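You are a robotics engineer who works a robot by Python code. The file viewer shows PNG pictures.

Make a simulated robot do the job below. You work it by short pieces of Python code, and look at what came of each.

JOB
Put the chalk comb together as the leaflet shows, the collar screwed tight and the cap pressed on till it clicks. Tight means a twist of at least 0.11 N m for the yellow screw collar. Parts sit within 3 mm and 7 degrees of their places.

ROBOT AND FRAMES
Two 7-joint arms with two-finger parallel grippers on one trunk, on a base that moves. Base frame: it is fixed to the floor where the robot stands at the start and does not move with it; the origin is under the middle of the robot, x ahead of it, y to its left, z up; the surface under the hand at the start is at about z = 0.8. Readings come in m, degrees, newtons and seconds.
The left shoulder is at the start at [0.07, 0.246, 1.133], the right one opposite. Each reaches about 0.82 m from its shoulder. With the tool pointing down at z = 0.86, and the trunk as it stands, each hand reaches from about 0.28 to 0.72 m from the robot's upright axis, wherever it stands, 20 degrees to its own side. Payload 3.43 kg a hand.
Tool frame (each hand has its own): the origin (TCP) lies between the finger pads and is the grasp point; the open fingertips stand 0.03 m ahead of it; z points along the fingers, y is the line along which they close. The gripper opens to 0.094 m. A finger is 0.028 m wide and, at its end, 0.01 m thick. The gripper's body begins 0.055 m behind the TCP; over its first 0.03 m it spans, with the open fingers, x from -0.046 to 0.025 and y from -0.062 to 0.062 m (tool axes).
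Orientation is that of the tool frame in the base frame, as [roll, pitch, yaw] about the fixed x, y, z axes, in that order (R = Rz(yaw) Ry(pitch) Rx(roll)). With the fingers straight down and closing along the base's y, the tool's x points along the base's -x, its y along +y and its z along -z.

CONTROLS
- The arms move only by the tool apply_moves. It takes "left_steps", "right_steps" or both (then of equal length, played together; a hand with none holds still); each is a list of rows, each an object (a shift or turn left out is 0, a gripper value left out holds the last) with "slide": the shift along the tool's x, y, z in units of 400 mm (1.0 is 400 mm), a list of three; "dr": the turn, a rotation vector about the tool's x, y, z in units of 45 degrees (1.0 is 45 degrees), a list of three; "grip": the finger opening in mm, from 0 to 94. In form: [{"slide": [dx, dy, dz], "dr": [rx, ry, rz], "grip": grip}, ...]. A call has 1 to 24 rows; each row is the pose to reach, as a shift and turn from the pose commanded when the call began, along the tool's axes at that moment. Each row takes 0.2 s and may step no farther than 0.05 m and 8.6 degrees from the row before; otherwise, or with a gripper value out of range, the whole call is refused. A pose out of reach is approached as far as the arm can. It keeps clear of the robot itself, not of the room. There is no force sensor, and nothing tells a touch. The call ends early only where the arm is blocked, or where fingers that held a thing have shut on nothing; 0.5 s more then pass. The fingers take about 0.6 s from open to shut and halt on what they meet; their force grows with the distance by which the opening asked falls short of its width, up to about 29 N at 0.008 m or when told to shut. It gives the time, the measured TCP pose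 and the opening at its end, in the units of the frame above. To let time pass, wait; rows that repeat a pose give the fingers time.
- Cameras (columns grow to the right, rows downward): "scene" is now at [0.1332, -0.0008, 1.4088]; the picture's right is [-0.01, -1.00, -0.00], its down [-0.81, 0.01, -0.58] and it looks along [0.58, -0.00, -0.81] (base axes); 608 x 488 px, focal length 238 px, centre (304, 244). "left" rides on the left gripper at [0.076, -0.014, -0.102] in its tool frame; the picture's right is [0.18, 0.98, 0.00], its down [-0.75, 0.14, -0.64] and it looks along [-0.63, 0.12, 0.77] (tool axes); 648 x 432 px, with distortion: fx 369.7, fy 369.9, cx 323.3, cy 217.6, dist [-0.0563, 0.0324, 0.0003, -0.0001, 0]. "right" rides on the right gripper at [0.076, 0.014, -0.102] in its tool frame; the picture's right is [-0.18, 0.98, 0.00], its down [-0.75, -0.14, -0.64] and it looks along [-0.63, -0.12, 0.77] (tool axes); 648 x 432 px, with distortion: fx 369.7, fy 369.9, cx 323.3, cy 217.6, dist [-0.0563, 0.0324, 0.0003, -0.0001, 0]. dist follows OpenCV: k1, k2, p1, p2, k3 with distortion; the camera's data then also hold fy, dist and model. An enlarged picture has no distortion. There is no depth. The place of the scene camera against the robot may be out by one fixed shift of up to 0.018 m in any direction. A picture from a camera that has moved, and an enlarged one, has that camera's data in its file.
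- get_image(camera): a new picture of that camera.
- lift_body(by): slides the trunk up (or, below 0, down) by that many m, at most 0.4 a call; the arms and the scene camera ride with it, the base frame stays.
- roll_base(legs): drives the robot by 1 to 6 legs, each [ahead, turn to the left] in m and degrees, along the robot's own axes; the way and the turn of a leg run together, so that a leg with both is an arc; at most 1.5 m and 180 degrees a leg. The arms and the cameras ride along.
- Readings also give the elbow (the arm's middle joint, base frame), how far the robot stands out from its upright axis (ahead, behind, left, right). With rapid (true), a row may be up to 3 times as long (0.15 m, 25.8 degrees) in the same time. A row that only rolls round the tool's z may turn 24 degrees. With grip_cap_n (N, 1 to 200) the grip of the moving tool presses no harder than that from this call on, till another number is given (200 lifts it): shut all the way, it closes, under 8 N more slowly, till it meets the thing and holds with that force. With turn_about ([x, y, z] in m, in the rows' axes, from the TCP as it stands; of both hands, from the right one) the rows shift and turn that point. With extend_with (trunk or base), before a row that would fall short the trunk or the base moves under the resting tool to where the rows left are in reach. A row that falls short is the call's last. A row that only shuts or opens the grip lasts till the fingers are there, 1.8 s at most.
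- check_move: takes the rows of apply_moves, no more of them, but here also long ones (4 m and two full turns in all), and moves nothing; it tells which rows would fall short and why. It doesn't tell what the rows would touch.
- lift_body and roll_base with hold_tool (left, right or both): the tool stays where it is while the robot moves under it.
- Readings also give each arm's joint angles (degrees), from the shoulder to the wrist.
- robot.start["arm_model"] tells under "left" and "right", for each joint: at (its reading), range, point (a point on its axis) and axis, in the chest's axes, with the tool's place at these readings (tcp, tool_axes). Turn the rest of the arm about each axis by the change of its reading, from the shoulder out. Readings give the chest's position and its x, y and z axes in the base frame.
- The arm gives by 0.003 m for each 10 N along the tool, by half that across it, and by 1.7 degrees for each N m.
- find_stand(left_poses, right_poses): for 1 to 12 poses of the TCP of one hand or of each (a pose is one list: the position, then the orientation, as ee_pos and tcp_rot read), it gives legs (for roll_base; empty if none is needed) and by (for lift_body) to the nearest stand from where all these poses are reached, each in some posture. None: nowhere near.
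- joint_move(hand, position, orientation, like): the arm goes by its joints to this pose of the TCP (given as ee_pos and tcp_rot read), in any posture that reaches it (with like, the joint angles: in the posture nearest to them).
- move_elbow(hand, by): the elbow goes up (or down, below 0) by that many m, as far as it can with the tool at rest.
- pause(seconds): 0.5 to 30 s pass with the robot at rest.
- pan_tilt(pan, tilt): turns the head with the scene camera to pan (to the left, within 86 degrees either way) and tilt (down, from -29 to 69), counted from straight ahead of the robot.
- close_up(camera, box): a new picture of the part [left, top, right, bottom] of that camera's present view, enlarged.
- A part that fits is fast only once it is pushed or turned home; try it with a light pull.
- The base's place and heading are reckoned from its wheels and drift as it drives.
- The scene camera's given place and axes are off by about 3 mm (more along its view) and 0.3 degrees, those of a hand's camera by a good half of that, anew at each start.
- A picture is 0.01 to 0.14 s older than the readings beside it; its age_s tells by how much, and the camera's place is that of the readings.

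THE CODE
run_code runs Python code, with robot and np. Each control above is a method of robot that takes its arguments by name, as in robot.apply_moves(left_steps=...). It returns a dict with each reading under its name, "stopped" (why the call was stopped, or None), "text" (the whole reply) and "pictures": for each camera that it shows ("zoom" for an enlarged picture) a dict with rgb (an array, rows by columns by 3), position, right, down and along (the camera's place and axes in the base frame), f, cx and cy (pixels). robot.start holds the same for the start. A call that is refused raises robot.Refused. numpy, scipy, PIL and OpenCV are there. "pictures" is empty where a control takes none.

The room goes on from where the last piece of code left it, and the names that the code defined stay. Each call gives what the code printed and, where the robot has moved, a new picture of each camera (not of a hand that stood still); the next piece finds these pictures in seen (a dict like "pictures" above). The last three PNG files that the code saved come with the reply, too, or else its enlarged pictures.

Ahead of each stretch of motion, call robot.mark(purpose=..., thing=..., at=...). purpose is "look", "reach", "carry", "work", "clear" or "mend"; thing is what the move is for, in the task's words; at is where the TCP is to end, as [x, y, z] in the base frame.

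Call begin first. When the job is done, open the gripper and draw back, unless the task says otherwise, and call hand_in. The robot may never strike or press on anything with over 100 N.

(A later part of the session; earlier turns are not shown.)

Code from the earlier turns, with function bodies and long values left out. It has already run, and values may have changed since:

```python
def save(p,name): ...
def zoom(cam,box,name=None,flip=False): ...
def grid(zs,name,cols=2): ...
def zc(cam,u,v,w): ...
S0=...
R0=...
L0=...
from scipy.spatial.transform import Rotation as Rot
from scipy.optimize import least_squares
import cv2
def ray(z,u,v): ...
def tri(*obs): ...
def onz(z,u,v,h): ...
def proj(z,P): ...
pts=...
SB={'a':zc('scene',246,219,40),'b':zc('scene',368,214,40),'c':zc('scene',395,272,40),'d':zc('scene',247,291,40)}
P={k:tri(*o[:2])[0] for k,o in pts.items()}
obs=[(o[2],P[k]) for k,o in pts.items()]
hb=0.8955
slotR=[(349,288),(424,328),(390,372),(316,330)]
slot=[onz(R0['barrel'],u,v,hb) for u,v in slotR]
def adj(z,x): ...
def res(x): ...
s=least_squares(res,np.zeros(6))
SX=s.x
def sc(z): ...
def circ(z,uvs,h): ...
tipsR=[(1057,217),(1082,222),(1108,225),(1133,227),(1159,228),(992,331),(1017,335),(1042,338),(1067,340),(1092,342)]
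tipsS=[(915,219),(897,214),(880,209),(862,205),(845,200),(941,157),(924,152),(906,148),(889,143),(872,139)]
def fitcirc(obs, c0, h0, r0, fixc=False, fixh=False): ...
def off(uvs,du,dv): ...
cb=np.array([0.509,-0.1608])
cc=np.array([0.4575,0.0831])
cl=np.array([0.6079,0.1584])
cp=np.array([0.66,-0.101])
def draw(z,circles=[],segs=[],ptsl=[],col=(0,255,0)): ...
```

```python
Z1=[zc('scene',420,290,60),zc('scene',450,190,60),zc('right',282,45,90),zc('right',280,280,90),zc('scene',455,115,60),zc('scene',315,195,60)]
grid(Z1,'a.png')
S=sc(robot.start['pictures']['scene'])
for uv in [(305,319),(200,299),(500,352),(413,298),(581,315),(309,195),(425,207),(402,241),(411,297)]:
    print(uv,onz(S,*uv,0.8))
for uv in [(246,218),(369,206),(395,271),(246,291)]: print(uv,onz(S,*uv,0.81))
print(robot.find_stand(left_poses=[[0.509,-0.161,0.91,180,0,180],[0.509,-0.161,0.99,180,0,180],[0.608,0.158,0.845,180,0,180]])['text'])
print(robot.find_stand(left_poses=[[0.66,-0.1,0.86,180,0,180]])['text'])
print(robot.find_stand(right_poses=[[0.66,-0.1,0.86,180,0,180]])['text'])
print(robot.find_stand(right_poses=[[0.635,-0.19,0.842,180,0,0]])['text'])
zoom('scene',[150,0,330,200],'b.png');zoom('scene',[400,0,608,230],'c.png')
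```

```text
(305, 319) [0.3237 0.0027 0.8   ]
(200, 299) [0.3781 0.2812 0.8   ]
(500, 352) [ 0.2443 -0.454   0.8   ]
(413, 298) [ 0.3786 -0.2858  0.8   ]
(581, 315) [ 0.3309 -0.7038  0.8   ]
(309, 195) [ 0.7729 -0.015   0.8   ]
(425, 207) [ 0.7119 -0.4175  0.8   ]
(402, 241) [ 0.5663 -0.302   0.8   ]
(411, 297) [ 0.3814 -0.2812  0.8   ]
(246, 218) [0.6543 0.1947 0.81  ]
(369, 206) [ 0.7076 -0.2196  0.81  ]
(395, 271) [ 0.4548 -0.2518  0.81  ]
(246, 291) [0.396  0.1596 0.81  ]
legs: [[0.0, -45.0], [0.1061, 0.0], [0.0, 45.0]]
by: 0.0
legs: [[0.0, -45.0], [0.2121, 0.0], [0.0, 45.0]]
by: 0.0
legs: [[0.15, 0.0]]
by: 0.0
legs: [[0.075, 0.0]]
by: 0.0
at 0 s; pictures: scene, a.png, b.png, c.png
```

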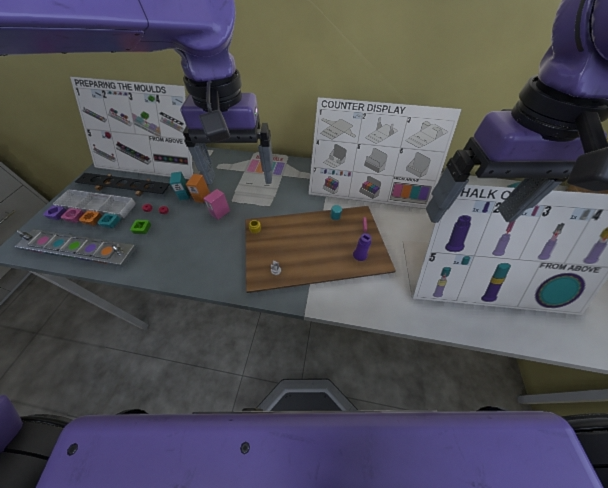

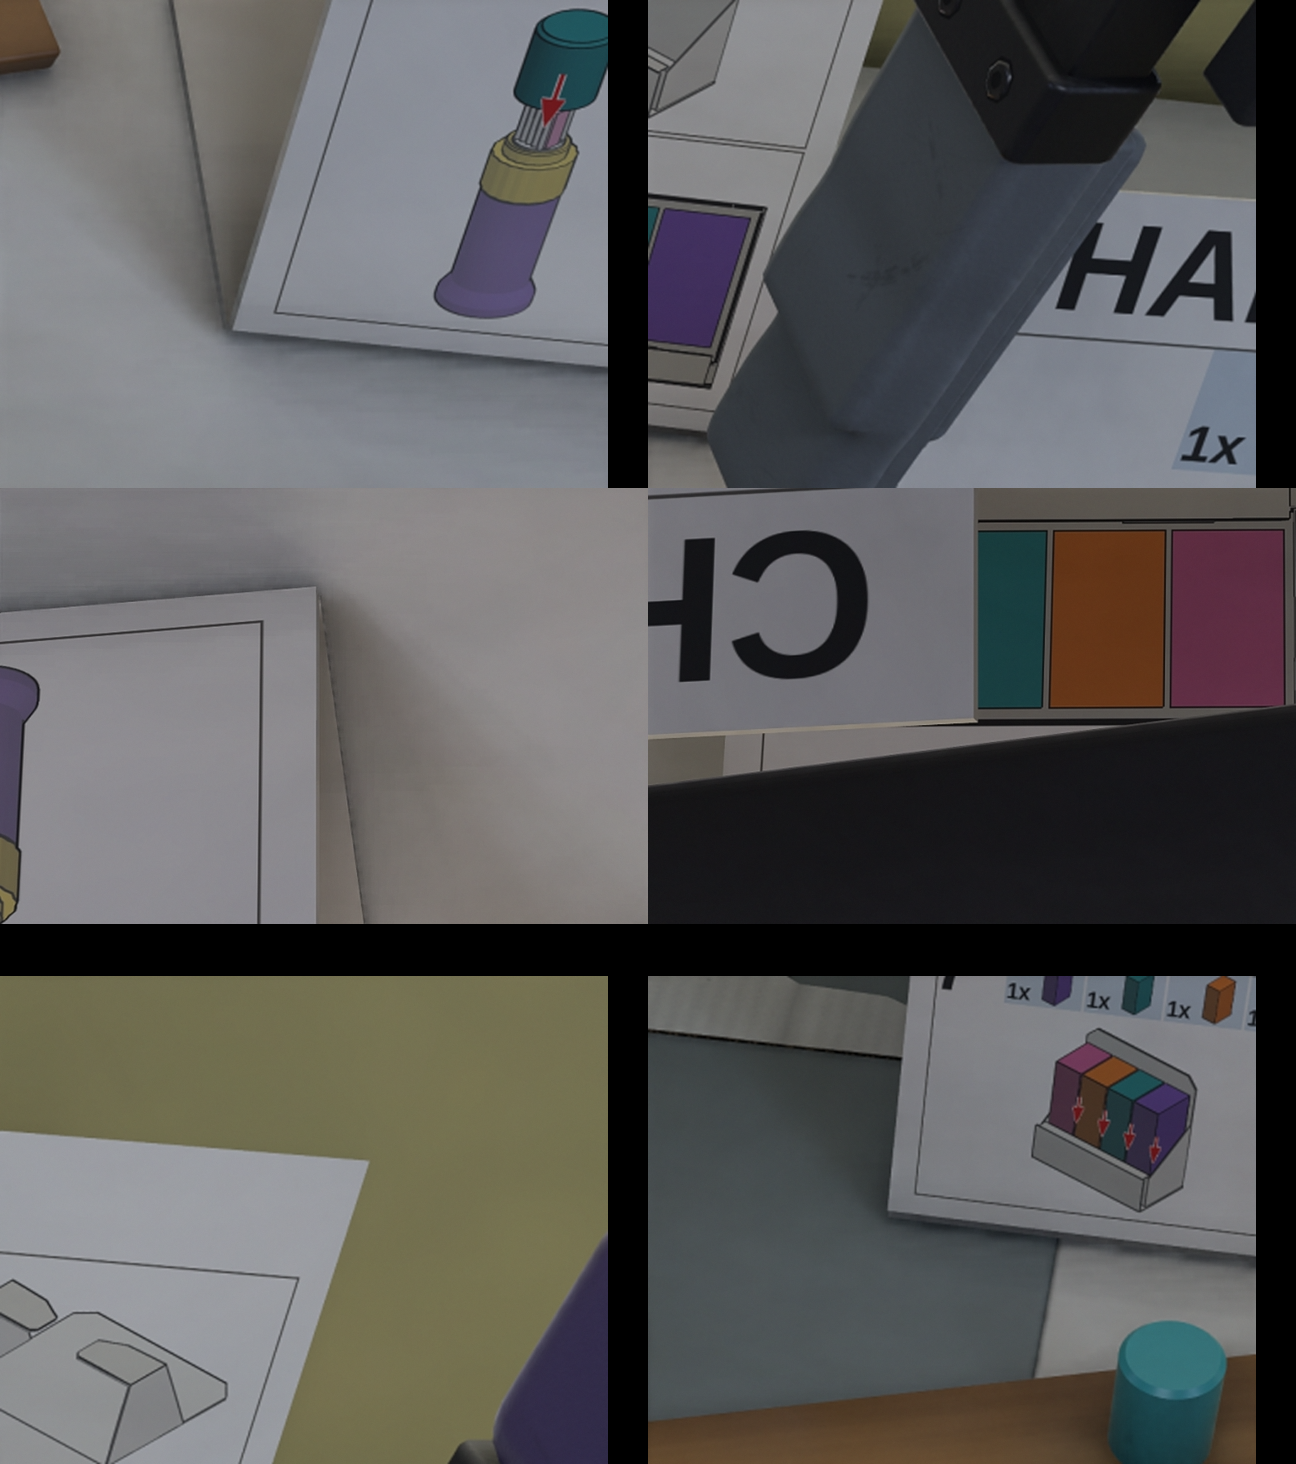

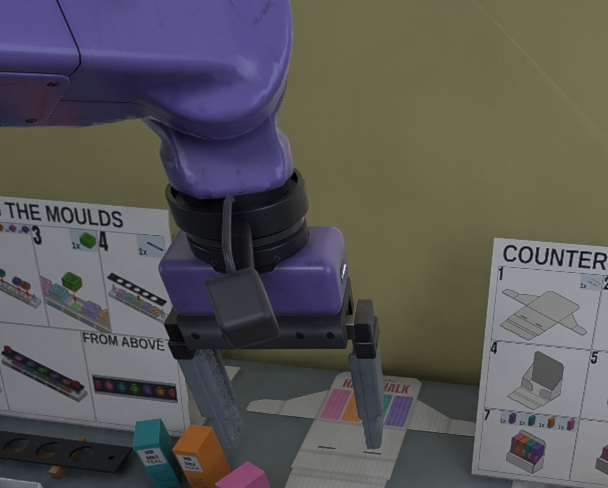

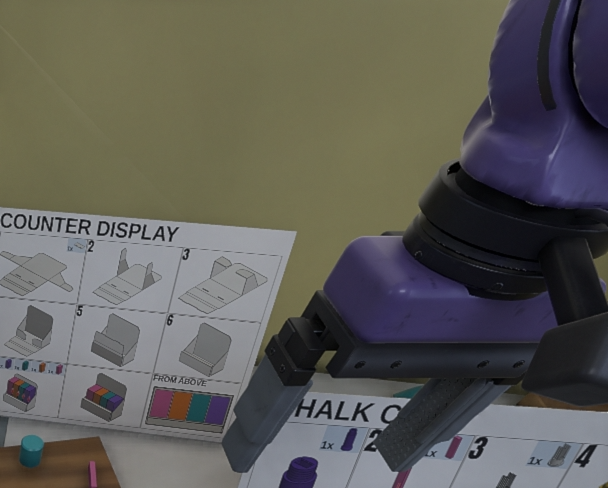

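```python
A=tri((sc(Z1[0]),233,329),(Z1[2],316,588-488));print('leaflet BL',A)
print('H top-left',tri((sc(Z1[1]),1060-648,309),(Z1[3],714-648,538-488)))
print(onz(Z1[2],316,100,0.802))
for h in (1.0,1.03,1.05,1.08): print(h,onz(Z1[3],976-648,720-488,h),onz(sc(Z1[4]),369,1161-976,h))
AM=robot.start['arm_model']
def fk(hand,q):
    m=AM[hand];R=np.eye(3);t=np.zeros(3);Ps=[]
    for i in range(7):
        p=np.array(m['point'][i]);a=np.array(m['axis'][i]);a=a/np.linalg.norm(a)
        Ps.append(R@p+t)
        Ri=Rot.from_rotvec(a*np.radians(q[i]-m['at'][i])).as_matrix()
        t=R@(p-Ri@p)+t;R=R@Ri
    return R@np.array(m['tcp'])+t,R@np.array(m['tool_axes']).T,np.array(Ps)
for h in ('left','right'):
    p,R,Ps=fk(h,[0,0,0,0,0,0,0]);print(p,R,Ps)
print(robot.check_move(right_steps=[{'slide':[-0.26/0.4,0.03/0.4,0.33/0.4]}])['text'])
```

```text
leaflet BL (array([ 0.3756, -0.283 ,  0.8048]), [0.1, 0.1])
H top-left (array([ 0.5068, -0.3302,  1.0446]), [0.2, 0.2])
[ 0.3763 -0.2833  0.802 ]
1.0 [ 0.5983 -0.324   1.    ] [ 0.9817 -0.5403  1.    ]
1.03 [ 0.5642 -0.3122  1.03  ] [ 0.918  -0.4992  1.03  ]
1.05 [ 0.5415 -0.3044  1.05  ] [ 0.8756 -0.4719  1.05  ]
1.08 [ 0.5074 -0.2926  1.08  ] [ 0.812  -0.4309  1.08  ]
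[ 0.0701  0.2463 -0.8138] [[-1.      0.      0.0003]
 [ 0.      1.     -0.0001]
 [-0.0003 -0.0001 -1.    ]] [[ 0.0699  0.1771  0.0001]
 [ 0.0699  0.2464  0.0001]
 [ 0.07    0.2463 -0.0867]
 [ 0.0403  0.2463 -0.2894]
 [ 0.07    0.2464 -0.3964]
 [ 0.07    0.2463 -0.6238]
 [ 0.0701  0.2463 -0.6788]]
[ 0.0699 -0.2463 -0.8139] [[-1.     -0.      0.0001]
 [-0.      1.     -0.0001]
 [-0.0001 -0.0001 -1.    ]] [[ 0.0699 -0.177   0.0001]
 [ 0.0699 -0.2462  0.0001]
 [ 0.07   -0.2462 -0.0868]
 [ 0.0403 -0.2463 -0.2894]
 [ 0.0699 -0.2463 -0.3965]
 [ 0.07   -0.2463 -0.6239]
 [ 0.0699 -0.2463 -0.6789]]
every row is in reach
at 0 s; pictures: scene
```

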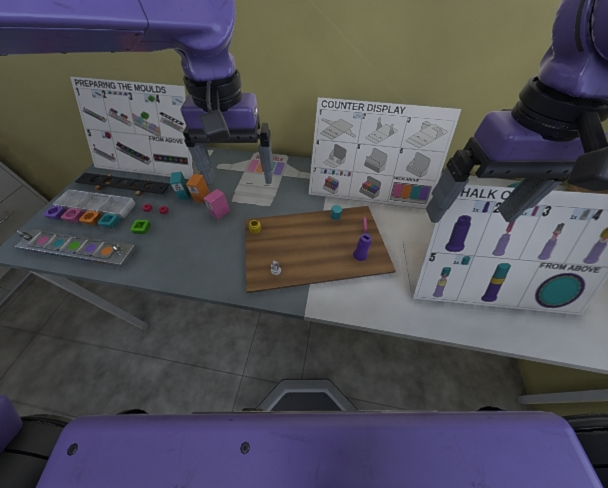

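```python
def Rz(a): return Rot.from_euler('z',a,degrees=True).as_matrix()
def Rdown(xyaw):
    x=Rz(xyaw)@[1,0,0];z=np.array([0,0,-1.]);return np.stack([x,np.cross(z,x),z],1)
def Rside(yaw,beta):
    f=Rz(yaw)@[1,0,0];b=np.radians(beta);u=np.array([0,0,1.])
    z=f*np.cos(b)-u*np.sin(b);x=f*np.sin(b)+u*np.cos(b);return np.stack([x,np.cross(z,x),z],1)
def ik(hand,p,R,q0,base):
    B=Rz(base[2]);pc=B.T@(np.array(p)-[base[0],base[1],base[3]]);Rc=B.T@R
    rg=np.array(AM[hand]['range'],float);q0=np.clip(q0,rg[:,0]+.1,rg[:,1]-.1)
    def r(q):
        a,b,_=fk(hand,q);return np.r_[(a-pc)*1000,np.degrees(Rot.from_matrix(b@Rc.T).as_rotvec())*3,(q-q0)*0.02]
    s=least_squares(r,q0,bounds=(rg[:,0],rg[:,1]),max_nfev=60)
    Ps=fk(hand,s.x)[2]@B.T+[base[0],base[1],base[3]]
    return s.x,np.abs(s.fun[:6]).max(),Ps
from scipy.spatial.transform import Slerp
def simpath(hand,q,poses,base,n=6):
    B=Rz(base[2]);p,R,_=fk(hand,q);p=B@p+[base[0],base[1],base[3]];R=B@R
    for name,p1,R1 in poses:
        sl=Slerp([0,1],Rot.from_matrix([R,R1]));e=0
        for t in np.linspace(0,1,n+1)[1:]:
            q,err,Ps=ik(hand,p+(np.array(p1)-p)*t,sl(t).as_matrix(),q,base);e=max(e,err)
        print(hand,name,np.round(q),round(e,1),'elbow',np.round(Ps[3],2));p=np.array(p1);R=R1
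    return q
Rins=Rside(229.7,0);Rh=Rside(10,8)
for base in [(0.08,-0.015,-22,1.133),(0.09,-0.012,-15,1.133)]:
    print(base)
    simpath('left',AM['left']['at'],[('chalk',[0.602,-0.189,0.842],Rdown(174.3)),('up',[0.6,-0.17,0.98],Rdown(180)),('ins',np.r_[cb,0.921]-0.023*Rins[:,2],Rins),('back',np.r_[cb,0.96]-0.08*Rins[:,2],Rins),
      ('comb',[0.4575,0.083,0.845],Rdown(253.5)),('put',[*cb,0.97],Rdown(229.7)),('collar',[0.608,0.158,0.843],Rdown(250)),('put',[*cb,0.92],Rdown(250)),('cap',[0.66,-0.1,0.855],Rdown(150))],base)
    simpath('right',AM['right']['at'],[('pre',np.r_[cb,0.88]-0.08*Rh[:,2],Rh),('hold',np.r_[cb,0.86]-0.018*Rh[:,2],Rh)],base,n=14)
```

```text
(0.08, -0.015, -22, 1.133)
left chalk [115.  -5.  31.  74. -20. -58.  75.] 0.0 elbow [0.47 0.05 1.23]
left up [133.   1.  35.  82. -10. -71.  82.] 0.0 elbow [0.45 0.09 1.31]
left ins [ 90.  38.  53.  86.  44. -79.  73.] 0.0 elbow [0.52 0.24 1.12]
left back [ 96.  44.  53.  85.  44. -88.  82.] 0.0 elbow [0.51 0.27 1.14]
left comb [148.  -1.   3. 142.  -1.  -7. 104.] 0.0 elbow [0.4  0.11 1.36]
left put [151. -13.  27. 101.  12. -55. 119.] 0.0 elbow [0.35 0.05 1.36]
left collar [141.  16. -11. 115.  -7. -27.  93.] 0.0 elbow [0.45 0.19 1.33]
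left put [147. -20.  24. 101.  16. -48. 132.] 0.0 elbow [0.35 0.02 1.34]
left cap [118.   8.  28.  79. -23. -58.  41.] 0.0 elbow [0.49 0.11 1.25]
right pre [ 84.  34.  46. 135. -65.  94.  88.] 10.1 elbow [ 0.23 -0.5   1.09]
right hold [ 82.  27.  50. 121. -59.  87.  95.] 0.0 elbow [ 0.26 -0.47  1.08]
(0.09, -0.012, -15, 1.133)
left chalk [111. -14.  34.  65. -17. -63.  74.] 0.0 elbow [0.46 0.06 1.21]
left up [129.  -7.  39.  73.  -8. -75.  81.] 0.0 elbow [0.43 0.09 1.3 ]
left ins [ 87.  28.  58.  80.  42. -81.  77.] 0.0 elbow [0.51 0.25 1.1 ]
left back [ 92.  34.  58.  79.  44. -89.  85.] 0.0 elbow [0.5  0.28 1.13]
left comb [148.  -7.  11. 137.   3. -11. 103.] 0.0 elbow [0.38 0.12 1.36]
left put [150. -20.  32.  94.  14. -59. 118.] 0.0 elbow [0.34 0.06 1.35]
left collar [137.   9.  -3. 111.  -2. -30.  93.] 0.0 elbow [0.44 0.2  1.32]
left put [144. -23.  30.  95.  12. -51. 136.] 0.0 elbow [0.36 0.04 1.33]
left cap [113.   1.  34.  71. -23. -63.  43.] 0.0 elbow [0.48 0.12 1.22]
right pre [ 80.  44.  44. 140. -74.  99.  83.] 19.9 elbow [ 0.25 -0.5   1.07]
right hold [ 80.  37.  49. 128. -65.  93.  91.] 0.0 elbow [ 0.28 -0.48  1.07]
at 0 s; pictures: none, as the robot has not moved
```

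```python
def camR(z): return np.stack([z['right'],z['down'],z['along']],1)
_C=camR(S0['barrel']);SXc=np.r_[_C.T@SX[:3],_C.T@SX[3:]]
def adjc(z,x):
    C=camR(z);return adj(z,np.r_[C@x[:3],C@x[3:]])
def sc(z): return adjc(z,SXc)
robot.mark(purpose='reach',thing='chalk stick',at=[0.602,-0.189,0.842])
last=robot.roll_base(legs=[[0.075,-24]])
print(last['text'])
```

```text
time: 2.0
left_ee_pos: [0.5576, -0.091, 1.1477]
left_tcp_rot: [179.9, 0.0, 156.9]
left_gripper_width: 0.0944
left_joint angles: [155.1, 19.0, 39.8, 93.8, -1.9, -94.6, 68.0]
left_elbow: [0.391, 0.1977, 1.3762]
right_ee_pos: [0.311, -0.3651, 1.1778]
right_tcp_rot: [179.9, 0.0, 156.8]
right_gripper_width: 0.0938
right_joint angles: [169.7, 53.0, 44.6, 118.6, -4.3, -116.8, 88.2]
right_elbow: [0.0033, -0.4914, 1.3156]
trunk travel left (down, up): [-0.713, 0.127]
robot x, y, heading: [0.0697, -0.0144, -23.4]
stands out: [0.532, 0.272, 0.397, 0.544]
chest position: [0.0718, -0.0157, 1.1329]
chest axes: [[0.9188, -0.3948, -0.0005], [0.3948, 0.9188, 0.0006], [0.0002, -0.0008, 1.0]]
head pan, tilt: [-0.4, 54.5]
at 2 s; pictures: scene, right, left
```

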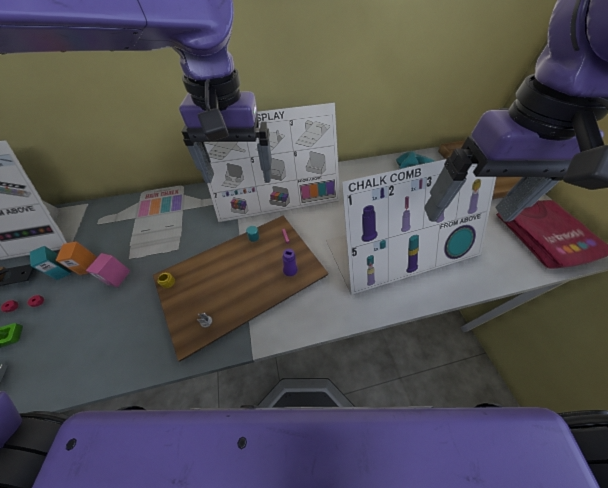

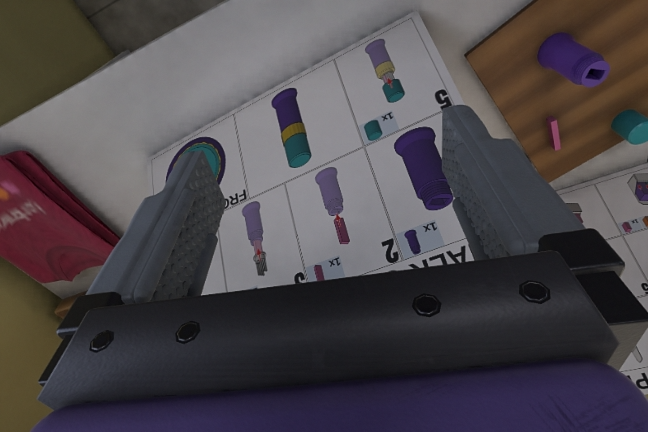

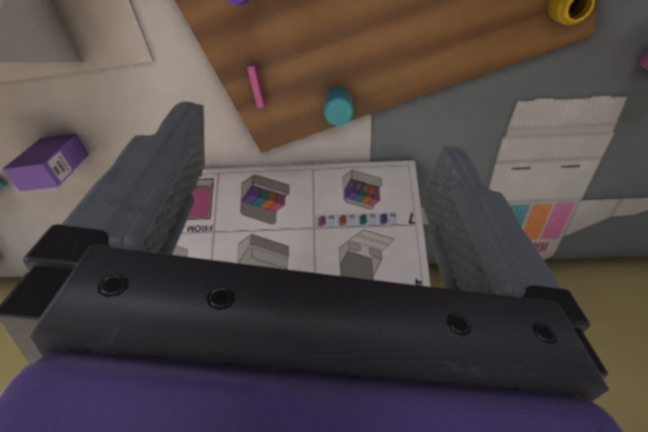

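```python
DIST=np.array([-0.0563,0.0324,0.0003,-0.0001,0])
def pix(cam,Pw):
    z=robot.get_image(camera=cam)['pictures'][cam]
    q=camR(z).T@(np.array(Pw,float)-z['position'])
    if cam=='scene': return proj(z,Pw)
    K=np.array([[369.7,0,323.3],[0,369.9,217.6],[0,0,1]])
    return cv2.projectPoints(q[None],np.zeros(3),np.zeros(3),K,DIST)[0].ravel()
def look(cam,Pw,w):
    u,v=pix(cam,Pw);z=zc(cam,u,v,w)
    z['cam']=cam
    return sc(z) if cam=='scene' else z
chtop=[P['ch_top_nr'],P['ch_top_nl'],P['ch_top_fl'],P['ch_top_fr'],P['ch_top_nr']]
V={}
for cam,w in (('scene',45),('right',80),('left',80)):
    V[cam,'chalk']=look(cam,[0.619,-0.19,0.82],w)
for cam,w in (('scene',45),('right',100)): V[cam,'barrel']=look(cam,[*cb,0.86],w)
V['left','cap']=look('left',[*cp,0.83],80)
grid([draw(z,[(cb,hb,0.0135),(cp,0.8483,0.0149)],[chtop,slot+slot[:1]]) for z in V.values()],'a.png')
zoom('scene',[440,160,510,216],'b.png')
```

```text
at 2 s; pictures: a.png, b.png
```

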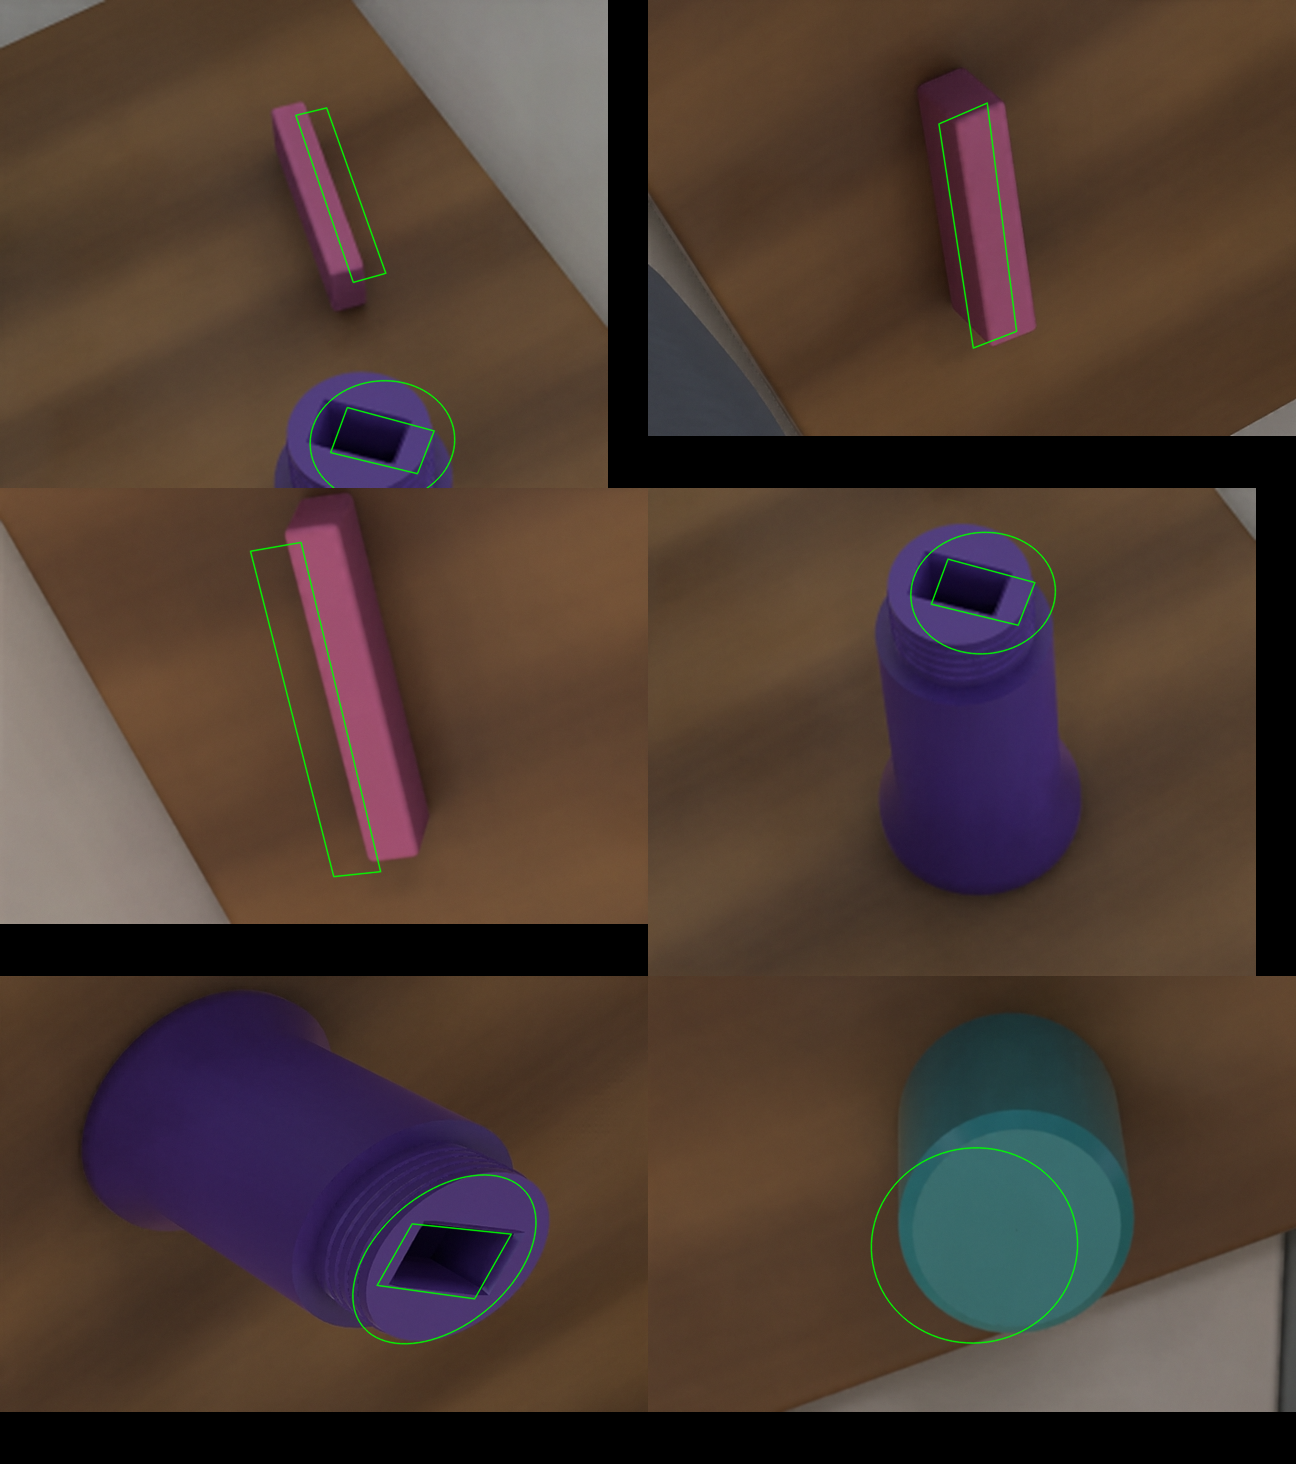

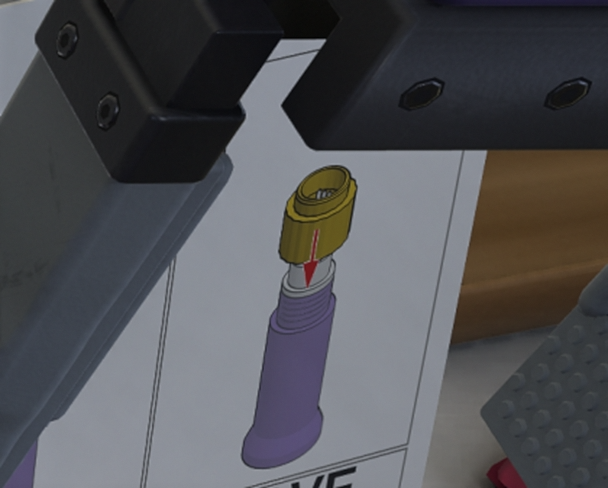

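```python
print(tri((V['right','chalk'],957-648,122),(V['left','chalk'],287,531-488),(V['scene','chalk'],362,265)))
print(tri((V['right','chalk'],1005-648,104),(V['left','chalk'],338,524-488),(V['scene','chalk'],331,274)))
print(tri((V['right','chalk'],1035-648,328),(V['left','chalk'],417,854-488),(V['scene','chalk'],274,109)))
print(tri((V['right','chalk'],992-648,345),(V['left','chalk'],370,860-488),(V['scene','chalk'],303,102)))
print('slot',tri((V['right','barrel'],458,1257-976),(V['scene','barrel'],959-648,584-488)),onz(V['right','barrel'],458,1257-976,hb),onz(V['scene','barrel'],959-648,584-488,hb))
def pose(r,hand):
    return np.array(r[hand+'_ee_pos'],float),Rot.from_euler('xyz',r[hand+'_tcp_rot'],degrees=True).as_matrix()
def totool(z,r,hand):
    p,R=pose(r,hand);z=dict(z);z['position']=R.T@(z['position']-p)
    for k in('right','down','along'): z[k]=R.T@z[k]
    return z
F={}
for hand,uvs in (('left',[(185,135),(455,178)]),('right',[(195,182),(462,138)])):
    for i,(u,v) in enumerate(uvs):
        z=totool(zc(hand,u,v,130),last,hand);F[hand,i]=z
    print(hand,z['position'],camR(z).T)
def finger(w):
    return [[[s2*0.014,s*w/2,zz] for s2,zz in((1,-0.03),(1,0.03),(-1,0.03),(-1,-0.03))] for s in(-1,1)]
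grid([draw(z,[],finger(0.094)) for z in F.values()],'a.png')
```

```text
(array([ 0.5949, -0.1875,  0.8244]), [1.8, 2.9, 2.2])
(array([ 0.5954, -0.1802,  0.8247]), [1.8, 3.0, 2.0])
(array([ 0.6445, -0.1849,  0.8241]), [1.5, 2.8, 2.0])
(array([ 0.6439, -0.192 ,  0.824 ]), [1.5, 2.7, 2.0])
slot (array([ 0.5125, -0.1576,  0.8934]), [1.1, 1.1]) [ 0.5097 -0.1586  0.8955] [ 0.5124 -0.1574  0.8955]
left [ 0.0781 -0.014  -0.1033] [[ 0.1815  0.9834 -0.0004]
 [-0.7555  0.1392 -0.6402]
 [-0.6295  0.1164  0.7682]]
right [ 0.0759  0.0117 -0.1018] [[-0.185   0.9828 -0.0004]
 [-0.7533 -0.1421 -0.642 ]
 [-0.6311 -0.1185  0.7666]]
at 2 s; pictures: a.png
```

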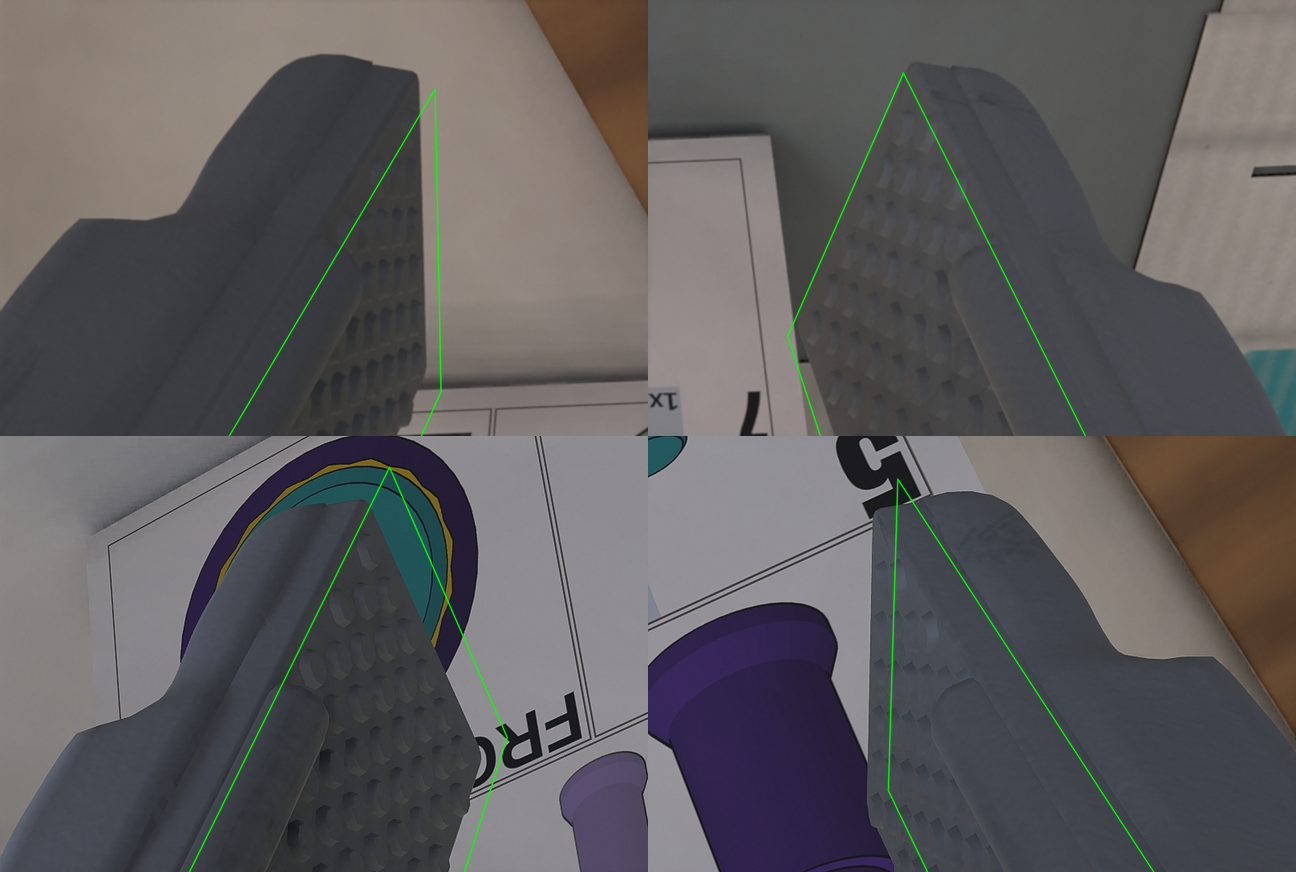

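```python
def nominal(hand):
    a=np.radians(-10.6 if hand=='left' else 10.6);t=np.radians(40)
    e=np.array([np.cos(a),np.sin(a),0]);zt=np.array([0,0,1.])
    al=-e*np.sin(t)+zt*np.cos(t);dn=-e*np.cos(t)-zt*np.sin(t)
    return np.array([0.076,0.0142*np.sign(a),-0.102]),np.stack([np.cross(dn,al),dn,al],1)
def withpose(z,p,C):
    z=dict(z);z['position']=np.array(p);z['right'],z['down'],z['along']=C.T;return z
MOUNT={}
fo={'left':[(0,[0.014,-0.047,0.03],(418,71)),(0,[-0.014,-0.047,0.03],(427,372)),(1,[0.014,0.047,0.03],(910-648,61)),(1,[-0.014,0.047,0.03],(793-648,322))],
'right':[(0,[0.014,-0.047,0.03],(365,499-436)),(0,[-0.014,-0.047,0.03],(482,760-436)),(1,[0.014,0.047,0.03],(874-648,508-436)),(1,[-0.014,0.047,0.03],(867-648,812-436))]}
for hand in fo:
    p0,C0=nominal(hand)
    def rr(x):
        o=[]
        for i,X,uv in fo[hand]:
            X=np.array(X);X[1]+=np.sign(X[1])*x[6]
            o+=list((proj(withpose(F[hand,i],p0+x[:3],Rot.from_rotvec(x[3:6]).as_matrix()@C0),X)-uv)/3)
        return o+list(x[:3]/0.0015)+list(x[3:6]/0.003)+[x[6]/0.0003]
    s=least_squares(rr,np.zeros(7));print(hand,s.x,np.round(s.fun,1))
    MOUNT[hand]=(p0+s.x[:3],Rot.from_rotvec(s.x[3:6]).as_matrix()@C0)
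def meas(r,hand,verbose=False):
    p,R=pose(r,hand)
    z=robot.get_image(camera=hand)['pictures'][hand];p0,C0=nominal(hand)
    R2=Rot.from_matrix(camR(z)@C0.T).as_matrix();p2=z['position']-R2@p0
    if verbose:
        a,b,_=fk(hand,r[hand+'_joint angles']);A=np.array(r['chest axes']).T
        print(p,p2,A@a+r['chest position']);print(Rot.from_matrix([R,R2,A@b]).as_euler('xyz',degrees=True))
    return (p+p2)/2,Rot.from_matrix([R,R2]).mean().as_matrix()
CMD={h:meas(last,h,True) for h in('left','right')}
GR={'left':94,'right':94}
from scipy.interpolate import PchipInterpolator
from scipy.spatial.transform import RotationSpline
def path(hand,wps,v=0.035,w=7.5,n=None,ease=True):
    # wps: list of (p,R,grip); smooth path through them
    ps=[CMD[hand][0]]+[np.array(a[0],float) for a in wps];Rs=Rot.from_matrix([CMD[hand][1]]+[a[1] for a in wps])
    gs=[GR[hand]]
    for a in wps: gs.append(a[2] if len(a)>2 and a[2] is not None else gs[-1])
    T=[0]
    for i in range(len(wps)):
        T.append(T[-1]+max(np.linalg.norm(ps[i+1]-ps[i])/v,np.degrees((Rs[i+1]*Rs[i].inv()).magnitude())/w,1e-3))
    f=PchipInterpolator(T,np.array(ps));sl=Slerp(T,Rs)
    N=n or max(1,int(np.ceil(T[-1]))+(1 if ease else 0))
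    while True:
        wt=np.ones(N)
        if ease and N>2: wt[0]=0.6;wt[-1]=0.45
        ts=np.minimum(np.cumsum(wt)/wt.sum()*T[-1],T[-1])
        Pp=np.vstack([ps[0],f(ts)]);RR=sl(np.r_[0,ts])
        if n or (np.linalg.norm(np.diff(Pp,axis=0),axis=1).max()<0.049 and np.degrees((RR[1:]*RR[:-1].inv()).magnitude()).max()<max(8.5,w+1)): break
        N+=1
    return [(f(t),sl(t).as_matrix(),float(np.interp(t,T,gs))) for t in ts]
def rows(hand,poses):
    p0,R0=CMD[hand];out=[];g0=GR[hand]
    for p,R,g in poses:
        d={'slide':[float(a) for a in R0.T@(p-p0)/0.4],'dr':[float(a) for a in np.degrees(Rot.from_matrix(R0.T@R).as_rotvec())/45]}
        if g is not None and abs(g-g0)>1e-6: d['grip']=float(g);g0=g
        out.append(d)
    return out
def check(**kw):
    print(robot.check_move(**{h+'_steps':rows(h,v) for h,v in kw.items()})['text'])
def status(hands=('left','right')):
    for h in hands:
        p,R=meas(last,h)
        print(h,'cmd',CMD[h][0],'err mm',np.round(1000*(p-CMD[h][0]),1),'deg',np.round(np.degrees(Rot.from_matrix(R@CMD[h][1].T).as_rotvec()),2),'w',last[h+'_gripper_width'],'q',last[h+'_joint angles'],'elbow',last[h+'_elbow'])
    print('t',last['time'],'stopped',last['stopped'],'chest',last['chest position'])
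def run(left=None,right=None,**kw):
    global last
    D={h:list(v) for h,v in(('left',left),('right',right)) if v}
    N=max(len(v) for v in D.values())
    for v in D.values(): v+=[v[-1]]*(N-len(v))
    for i in range(0,N,24):
        last=robot.apply_moves(**{h+'_steps':rows(h,v[i:i+24]) for h,v in D.items()},**kw)
        for h,v in D.items():
            e=v[i:i+24][-1];CMD[h]=(np.array(e[0]),e[1])
            for e in v[i:i+24]:
                if e[2] is not None: GR[h]=e[2]
        if last['stopped']: print(last['text']);break
    status(D.keys())
drift=np.array([0.001,0.0043,0])
chn=(P['ch_top_nr']+P['ch_top_nl'])/2+drift;chd=Rz(-5.4)@[1,0,0]
cb=cb+[0.002,0.0033]
Rg=Rdown(174.6);pg=np.r_[(chn+0.008*chd)[:2],0.8415]
pl=path('left',[(pg+[0,0,0.06],Rg,36)])
check(left=pl+[(pg,Rg,36)])
Rins=Rside(229.7,0)
check(left=[(pg,Rg,36),(pg+[0,0,0.1],Rg,36),(np.r_[cb,0.95]-0.023*Rins[:,2],Rins,8),(np.r_[cb,0.92]-0.023*Rins[:,2],Rins,8)])
Rh=Rside(10,8)
check(right=[(np.array([0.39,-0.2,1.0]),Rh,70),(np.r_[cb,0.858]-0.08*Rh[:,2],Rh,70),(np.r_[cb,0.858]-0.018*Rh[:,2],Rh,70)])
```

```text
left [ 0.0008  0.0006 -0.0003 -0.0004 -0.0007  0.0005  0.0003] [ 0.5 -1.1 -0.   1.2 -0.  -0.8 -0.5  1.   0.6  0.4 -0.2 -0.1 -0.2  0.2  1.1]
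right [ 0.0015 -0.0002  0.0012 -0.0012  0.0005  0.0019  0.0003] [-0.4 -1.2  0.7  0.4 -0.3 -0.2 -0.1  0.9  1.  -0.2  0.8 -0.4  0.2  0.6  1. ]
[ 0.5576 -0.091   1.1477] [ 0.5554 -0.0901  1.1488] [ 0.5561 -0.091   1.1485]
[[179.9      0.     156.9   ]
 [179.9169  -0.1957 156.7552]
 [179.9471  -0.065  156.7148]]
[ 0.311  -0.3651  1.1778] [ 0.31   -0.3674  1.1775] [ 0.31   -0.3656  1.178 ]
[[179.9      0.     156.8   ]
 [179.8684  -0.0467 156.7382]
 [179.8923  -0.0045 156.7998]]
every row is in reach
every row is in reach
right hand would fall short: row 1, 2, 3 (row 1: joint 4 at its end (1 is at the shoulder); short by 0.114 m and 69.0 degrees; another posture of the arm reaches the last pose; with extend_with the robot looks for a place from which the rows are in reach)
at 2 s; pictures: scene
```

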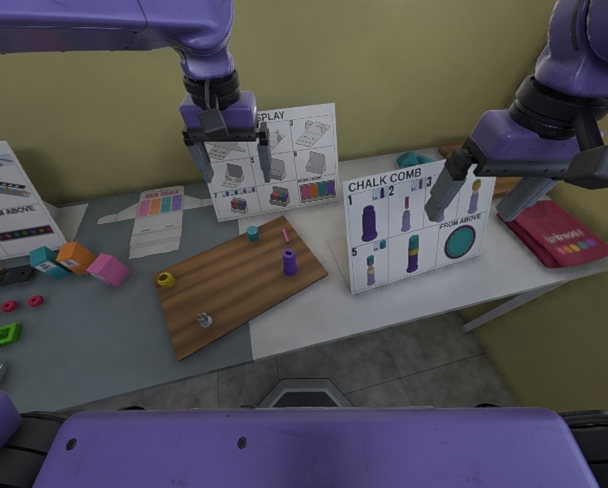

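```python
BASE=(0.0707,-0.015,-23.25,1.133)
Rh=Rside(10,8);ph=np.r_[cb,0.858]-0.018*Rh[:,2];ppre=np.r_[cb,0.858]-0.06*Rh[:,2]
for q0 in ([82,27,50,121,-59,87,95],[82,27,50,121,90,-87,-60],[20,20,20,100,90,-30,-60],[50,30,40,110,120,-60,-60],[50,30,40,110,-120,-60,60]):
    q,e,Ps=ik('right',ph,Rh,np.array(q0,float),BASE);print(np.round(q),round(e,1),Ps[3])
qr=np.array(last['right_joint angles'],float)
optA=[('a',[0.33,-0.28,1.13],Rdown(260)),('b',[0.35,-0.2,1.05],Rdown(360)),('c',[0.41,-0.175,0.95],Rside(10,45)),('pre',ppre,Rh),('hold',ph,Rh)]
optB=[('a',[0.33,-0.28,1.1],Rdown(100)),('b',[0.37,-0.2,1.0],Rside(30,70)),('c',[0.42,-0.175,0.93],Rside(10,40)),('pre',ppre,Rh),('hold',ph,Rh)]
for o in(optA,optB):
    simpath('right',qr,o,BASE,n=10)
    check(right=[(np.array(a[1]),a[2],None) for a in o])
```

```text
[ 82.  24.  51. 118. -57.  84.  97.] 0.0 [ 0.2457 -0.4641  1.0754]
[ 66.  33.  67. 118. 162. -73. -52.] 0.0 [ 0.1971 -0.4825  1.0162]
[ 48.  37.  83. 118. 155. -63. -67.] 0.0 [ 0.1487 -0.4784  0.9643]
[ 59.  35.  73. 118. 159. -69. -57.] 0.0 [ 0.1782 -0.4832  0.9953]
[ 108.  -10.   27.  118. -159. -103.    9.] 0.0 [ 0.3168 -0.3208  1.1974]
right a [ 138.   50.   76.  124.  -14. -114.    6.] 0.0 elbow [ 0.09 -0.51  1.28]
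right b [ 104.   36.   97.  126.  -32. -118.  -72.] 0.0 elbow [ 0.2 -0.5  1.2]
right c [  73.   43.   92.  144. -119.  -92.  -82.] 0.0 elbow [ 0.17 -0.52  1.07]
right pre [ 104.    1.   29.  126. -164. -108.    1.] 0.1 elbow [ 0.31 -0.37  1.18]
right hold [ 105.   -3.   30.  118. -164. -101.    1.] 0.0 elbow [ 0.31 -0.35  1.18]
right hand would fall short: row 2, 3, 4 (row 2: joint 1, 7 at its end (1 is at the shoulder); short by 0.024 m and 56.0 degrees; another posture of the arm reaches the last pose; with extend_with the robot looks for a place from which the rows are in reach)
right a [170.  34.  40. 127. -10. -84. 134.] 0.0 elbow [ 0.04 -0.43  1.38]
right b [170.   9.  33. 137.  -5. -24. 172.] 2.2 elbow [ 0.1  -0.32  1.41]
right c [159. -18.  36. 142.  -6.  46. 169.] 1.5 elbow [ 0.19 -0.22  1.38]
right pre [115. -23.  22. 126. -40. 115. 131.] 0.0 elbow [ 0.31 -0.25  1.22]
right hold [113. -20.  22. 118. -37. 105. 134.] 0.0 elbow [ 0.32 -0.27  1.21]
right hand would fall short: row 2, 3 (row 2: joint 1, 7 at its end (1 is at the shoulder); short by 0.019 m and 11.0 degrees; another posture of the arm reaches the last pose; with extend_with the robot looks for a place from which the rows are in reach)
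at 2 s; pictures: scene
```

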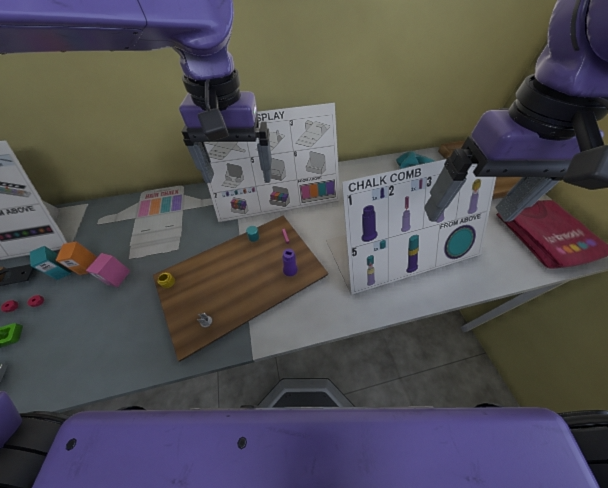

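```python
LB=np.array([0.377,-0.279,0.803]);LU=np.array([0.524,-0.294,1.066])-LB;LW=np.array([-0.048,-0.418,0])
def dleaf(X):
    d=X-LB;a=np.clip(d@LU/(LU@LU),0,1);b=np.clip(d@LW/(LW@LW),0,1)
    return np.linalg.norm(d-a[:,None]*LU-b[:,None]*LW,axis=1)
def wfk(hand,q,base=None):
    base=base or BASE;B=Rz(base[2]);o=np.array([base[0],base[1],base[3]]);p,R,Ps=fk(hand,q);return B@p+o,B@R,Ps@B.T+o
def spheres(hand,q,g=0.094):
    p,R,Ps=wfk(hand,q);L=[]
    for sy in(-1,1):
        for zz in(0.02,0,-0.03): L.append([*(p+R@[0,sy*(g/2+0.005),zz]),0.016])
        for xx in(-0.036,0.015):
            for zz in(-0.065,-0.11): L.append([*(p+R@[xx,sy*0.052,zz]),0.016])
    L.append([*(p+R@(MOUNT[hand][0]+[0.008,0,-0.01])),0.03])
    L.append([*(p+R@[0,0,-0.14]),0.05]);L.append([*Ps[5],0.065])
    for t in np.linspace(0,0.9,6): L.append([*(Ps[3]+(Ps[5]-Ps[3])*t),0.055])
    return np.array(L)
Rp=Rside(10,15);pp=np.r_[cb,0.90]-0.075*Rp[:,2]
sols=[]
rng=np.random.default_rng(0)
for k in range(40):
    q0=np.array([rng.uniform(-20,100),30,rng.uniform(20,90),120,rng.uniform(-160,160),rng.uniform(-100,100),rng.uniform(-160,160)])
    q,e,Ps=ik('right',pp,Rp,q0,BASE)
    if e<0.1: sols.append(q)
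sols.sort(key=lambda q:(q[5]>0,q[0]))
for q in sols:
    cl_=[];tc=[];zm=[]
    for t in np.linspace(0,1,21):
        qq=qr+(q-qr)*t;s=spheres('right',qq);cl_.append((dleaf(s[:,:3])-s[:,3]).min());tc.append(wfk('right',qq)[0]);zm.append((s[:,2]-s[:,3]).min())
    tc=np.array(tc);print(np.round(q),'elbow',np.round(wfk('right',q)[2][3],2),'leaf',round(min(cl_),3),'zmin',round(min(zm),3),'len',round(np.linalg.norm(np.diff(tc,axis=0),axis=1).sum(),2),'mid',np.round(tc[[7,14]].ravel(),2))
```

```text
[ 111.   15.   38.  138. -164.  -94.  -18.] elbow [ 0.27 -0.43  1.21] leaf -0.014 zmin 0.885 len 0.53 mid [ 0.4  -0.45  1.08  0.48 -0.36  0.99]
[ 111.   15.   38.  138. -164.  -94.  -18.] elbow [ 0.27 -0.43  1.21] leaf -0.014 zmin 0.885 len 0.53 mid [ 0.4  -0.45  1.08  0.48 -0.36  0.99]
[ 131.  -14.   30.  138. -150.  -98.   15.] elbow [ 0.28 -0.28  1.29] leaf -0.015 zmin 0.885 len 0.51 mid [ 0.39 -0.43  1.11  0.48 -0.35  1.04]
[ -4.  28. 133. 138. -32.  52.  20.] elbow [-0.01 -0.38  0.87] leaf 0.047 zmin 0.812 len 0.67 mid [ 0.35 -0.11  1.05  0.41 -0.03  1.08]
[ -1.  31. 130. 138. -34.  53.  24.] elbow [ 0.   -0.39  0.87] leaf 0.047 zmin 0.818 len 0.65 mid [ 0.35 -0.12  1.05  0.41 -0.04  1.07]
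[ 17.  40. 116. 138. -40.  60.  41.] elbow [ 0.05 -0.45  0.91] leaf 0.047 zmin 0.854 len 0.54 mid [ 0.37 -0.15  1.05  0.43 -0.07  1.04]
[ 32.  45. 103. 138. -43.  66.  52.] elbow [ 0.08 -0.49  0.95] leaf 0.047 zmin 0.885 len 0.49 mid [ 0.39 -0.17  1.05  0.44 -0.09  1.02]
[ 38.  45.  98. 138. -43.  68.  55.] elbow [ 0.1  -0.5   0.96] leaf 0.047 zmin 0.885 len 0.48 mid [ 0.39 -0.17  1.05  0.45 -0.1   1.02]
[ 46.  46.  91. 138. -44.  70.  59.] elbow [ 0.11 -0.5   0.98] leaf 0.047 zmin 0.885 len 0.46 mid [ 0.39 -0.18  1.05  0.45 -0.11  1.01]
[ 57.  45.  81. 138. -45.  73.  65.] elbow [ 0.14 -0.51  1.01] leaf 0.047 zmin 0.885 len 0.44 mid [ 0.4  -0.19  1.05  0.46 -0.12  1.  ]
[ 65.  44.  74. 138. -45.  76.  70.] elbow [ 0.15 -0.51  1.03] leaf 0.047 zmin 0.885 len 0.44 mid [ 0.4  -0.2   1.05  0.46 -0.13  1.  ]
[ 76.  41.  65. 138. -45.  80.  77.] elbow [ 0.18 -0.51  1.07] leaf 0.046 zmin 0.885 len 0.43 mid [ 0.41 -0.21  1.06  0.46 -0.14  0.99]
[ 81.  39.  61. 138. -45.  81.  79.] elbow [ 0.19 -0.51  1.08] leaf 0.045 zmin 0.885 len 0.42 mid [ 0.41 -0.21  1.06  0.47 -0.14  0.99]
[ 95.  31.  49. 138. -44.  87.  90.] elbow [ 0.23 -0.49  1.14] leaf 0.041 zmin 0.885 len 0.42 mid [ 0.41 -0.21  1.06  0.47 -0.15  0.99]
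[104.  23.  43. 138. -42.  91.  98.] elbow [ 0.25 -0.46  1.18] leaf 0.04 zmin 0.885 len 0.42 mid [ 0.42 -0.21  1.06  0.47 -0.15  0.98]
at 2 s; pictures: none, as the robot has not moved
```

```python
qt,e,_=ik('right',pp,Rp,np.array([60,45,79,138,-45,74,67.]),BASE)
sl_=spheres('left',np.array(last['left_joint angles']))
db=[];dl=[]
for t in np.linspace(0,1,41):
    s=spheres('right',qr+(qt-qr)*t)
    d=np.hypot(np.maximum(np.linalg.norm(s[:,:2]-cb,axis=1)-0.017,0),np.maximum(s[:,2]-hb,0))-s[:,3];db.append(d.min())
    dl.append((np.linalg.norm(s[:,None,:3]-sl_[None,:,:3],axis=2)-s[:,None,3]-sl_[None,:,3]).min())
print(qt,min(db),min(dl))
assert min(db)>0.015 and min(dl)>0.02
robot.mark(purpose='reach',thing='purple barrel of the chalk comb',at=[float(a) for a in ph])
last=robot.joint_move(hand='right',position=[float(a) for a in pp],orientation=[float(a) for a in Rot.from_matrix(Rp).as_euler('xyz',degrees=True)],like=[float(a) for a in qt])
print(last['text']);CMD['right']=(pp,Rp);status()
```

```text
[ 59.8053  44.8356  78.8958 137.6748 -44.8575  74.3746  66.9379] 0.03930453050944234 0.06061344672636482
time: 6.4
left_ee_pos: [0.5567, -0.0909, 1.1479]
left_tcp_rot: [180.0, 0.0, 156.9]
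left_gripper_width: 0.0944
left_joint angles: [155.2, 18.9, 39.6, 93.8, -1.8, -94.4, 67.8]
left_elbow: [0.3927, 0.1989, 1.3748]
right_ee_pos: [0.4389, -0.1701, 0.9192]
right_tcp_rot: [179.6, -75.1, 10.5]
right_gripper_width: 0.0938
right_joint angles: [61.9, 44.6, 76.7, 138.0, -45.4, 75.4, 68.0]
right_elbow: [0.1468, -0.5155, 1.0215]
trunk travel left (down, up): [-0.713, 0.127]
robot x, y, heading: [0.0697, -0.0144, -23.4]
stands out: [0.532, 0.272, 0.397, 0.498]
chest position: [0.0725, -0.0153, 1.1334]
chest axes: [[0.9188, -0.3948, -0.0002], [0.3948, 0.9188, 0.0], [0.0001, -0.0001, 1.0]]
head pan, tilt: [-0.4, 54.5]
left cmd [ 0.5565 -0.0905  1.1482] err mm [-0.3 -0.8  0.2] deg [-0.12 -0.01  0.02] w 0.0944 q [155.2, 18.9, 39.6, 93.8, -1.8, -94.4, 67.8] elbow [0.3927, 0.1989, 1.3748]
right cmd [ 0.4397 -0.1701  0.9194] err mm [-0.8 -0.6  0.6] deg [-0.05 -0.15  0.1 ] w 0.0938 q [61.9, 44.6, 76.7, 138.0, -45.4, 75.4, 68.0] elbow [0.1468, -0.5155, 1.0215]
t 6.4 stopped None chest [0.0725, -0.0153, 1.1334]
at 6 s; pictures: scene, right
```

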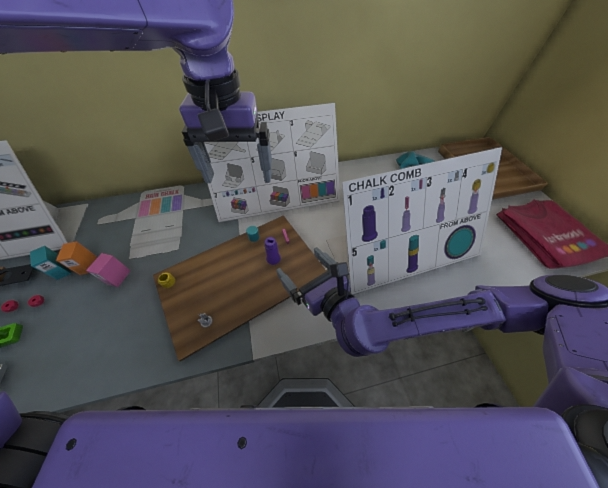

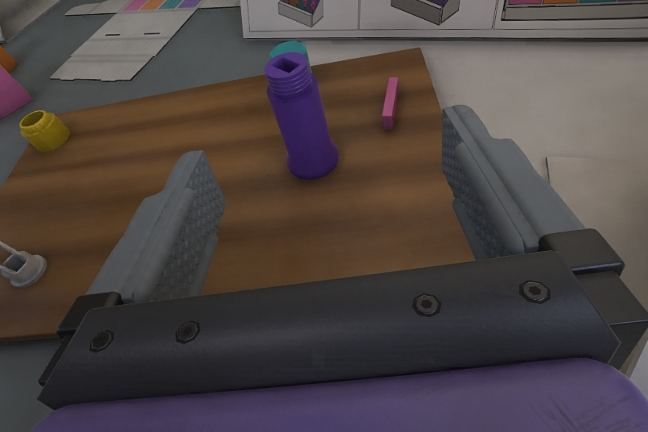

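```python
def hcam(z,hand=None):
    hand=hand or z['cam'];p,R=CMD[hand];return withpose(z,p+R@MOUNT[hand][0],R@MOUNT[hand][1])
W={}
W['sb']=sc(zc('scene',272,251,45));W['rb']=hcam(zc('right',300,115,200),'right');W['rt']=hcam(zc('right',287,72,80),'right')
W['sc']=sc(zc('scene',270,234,60))
im=robot.get_image(camera='left')['pictures']['left']
W['rc']=hcam(zc('right',390,103,100),'right')
ch2=[a+drift for a in chtop]
grid([draw(z,[(cp+drift[:2],0.8483,0.0149)],[ch2]) for z in W.values()]+[im],'a.png')
```

```text
at 6 s; pictures: a.png
```

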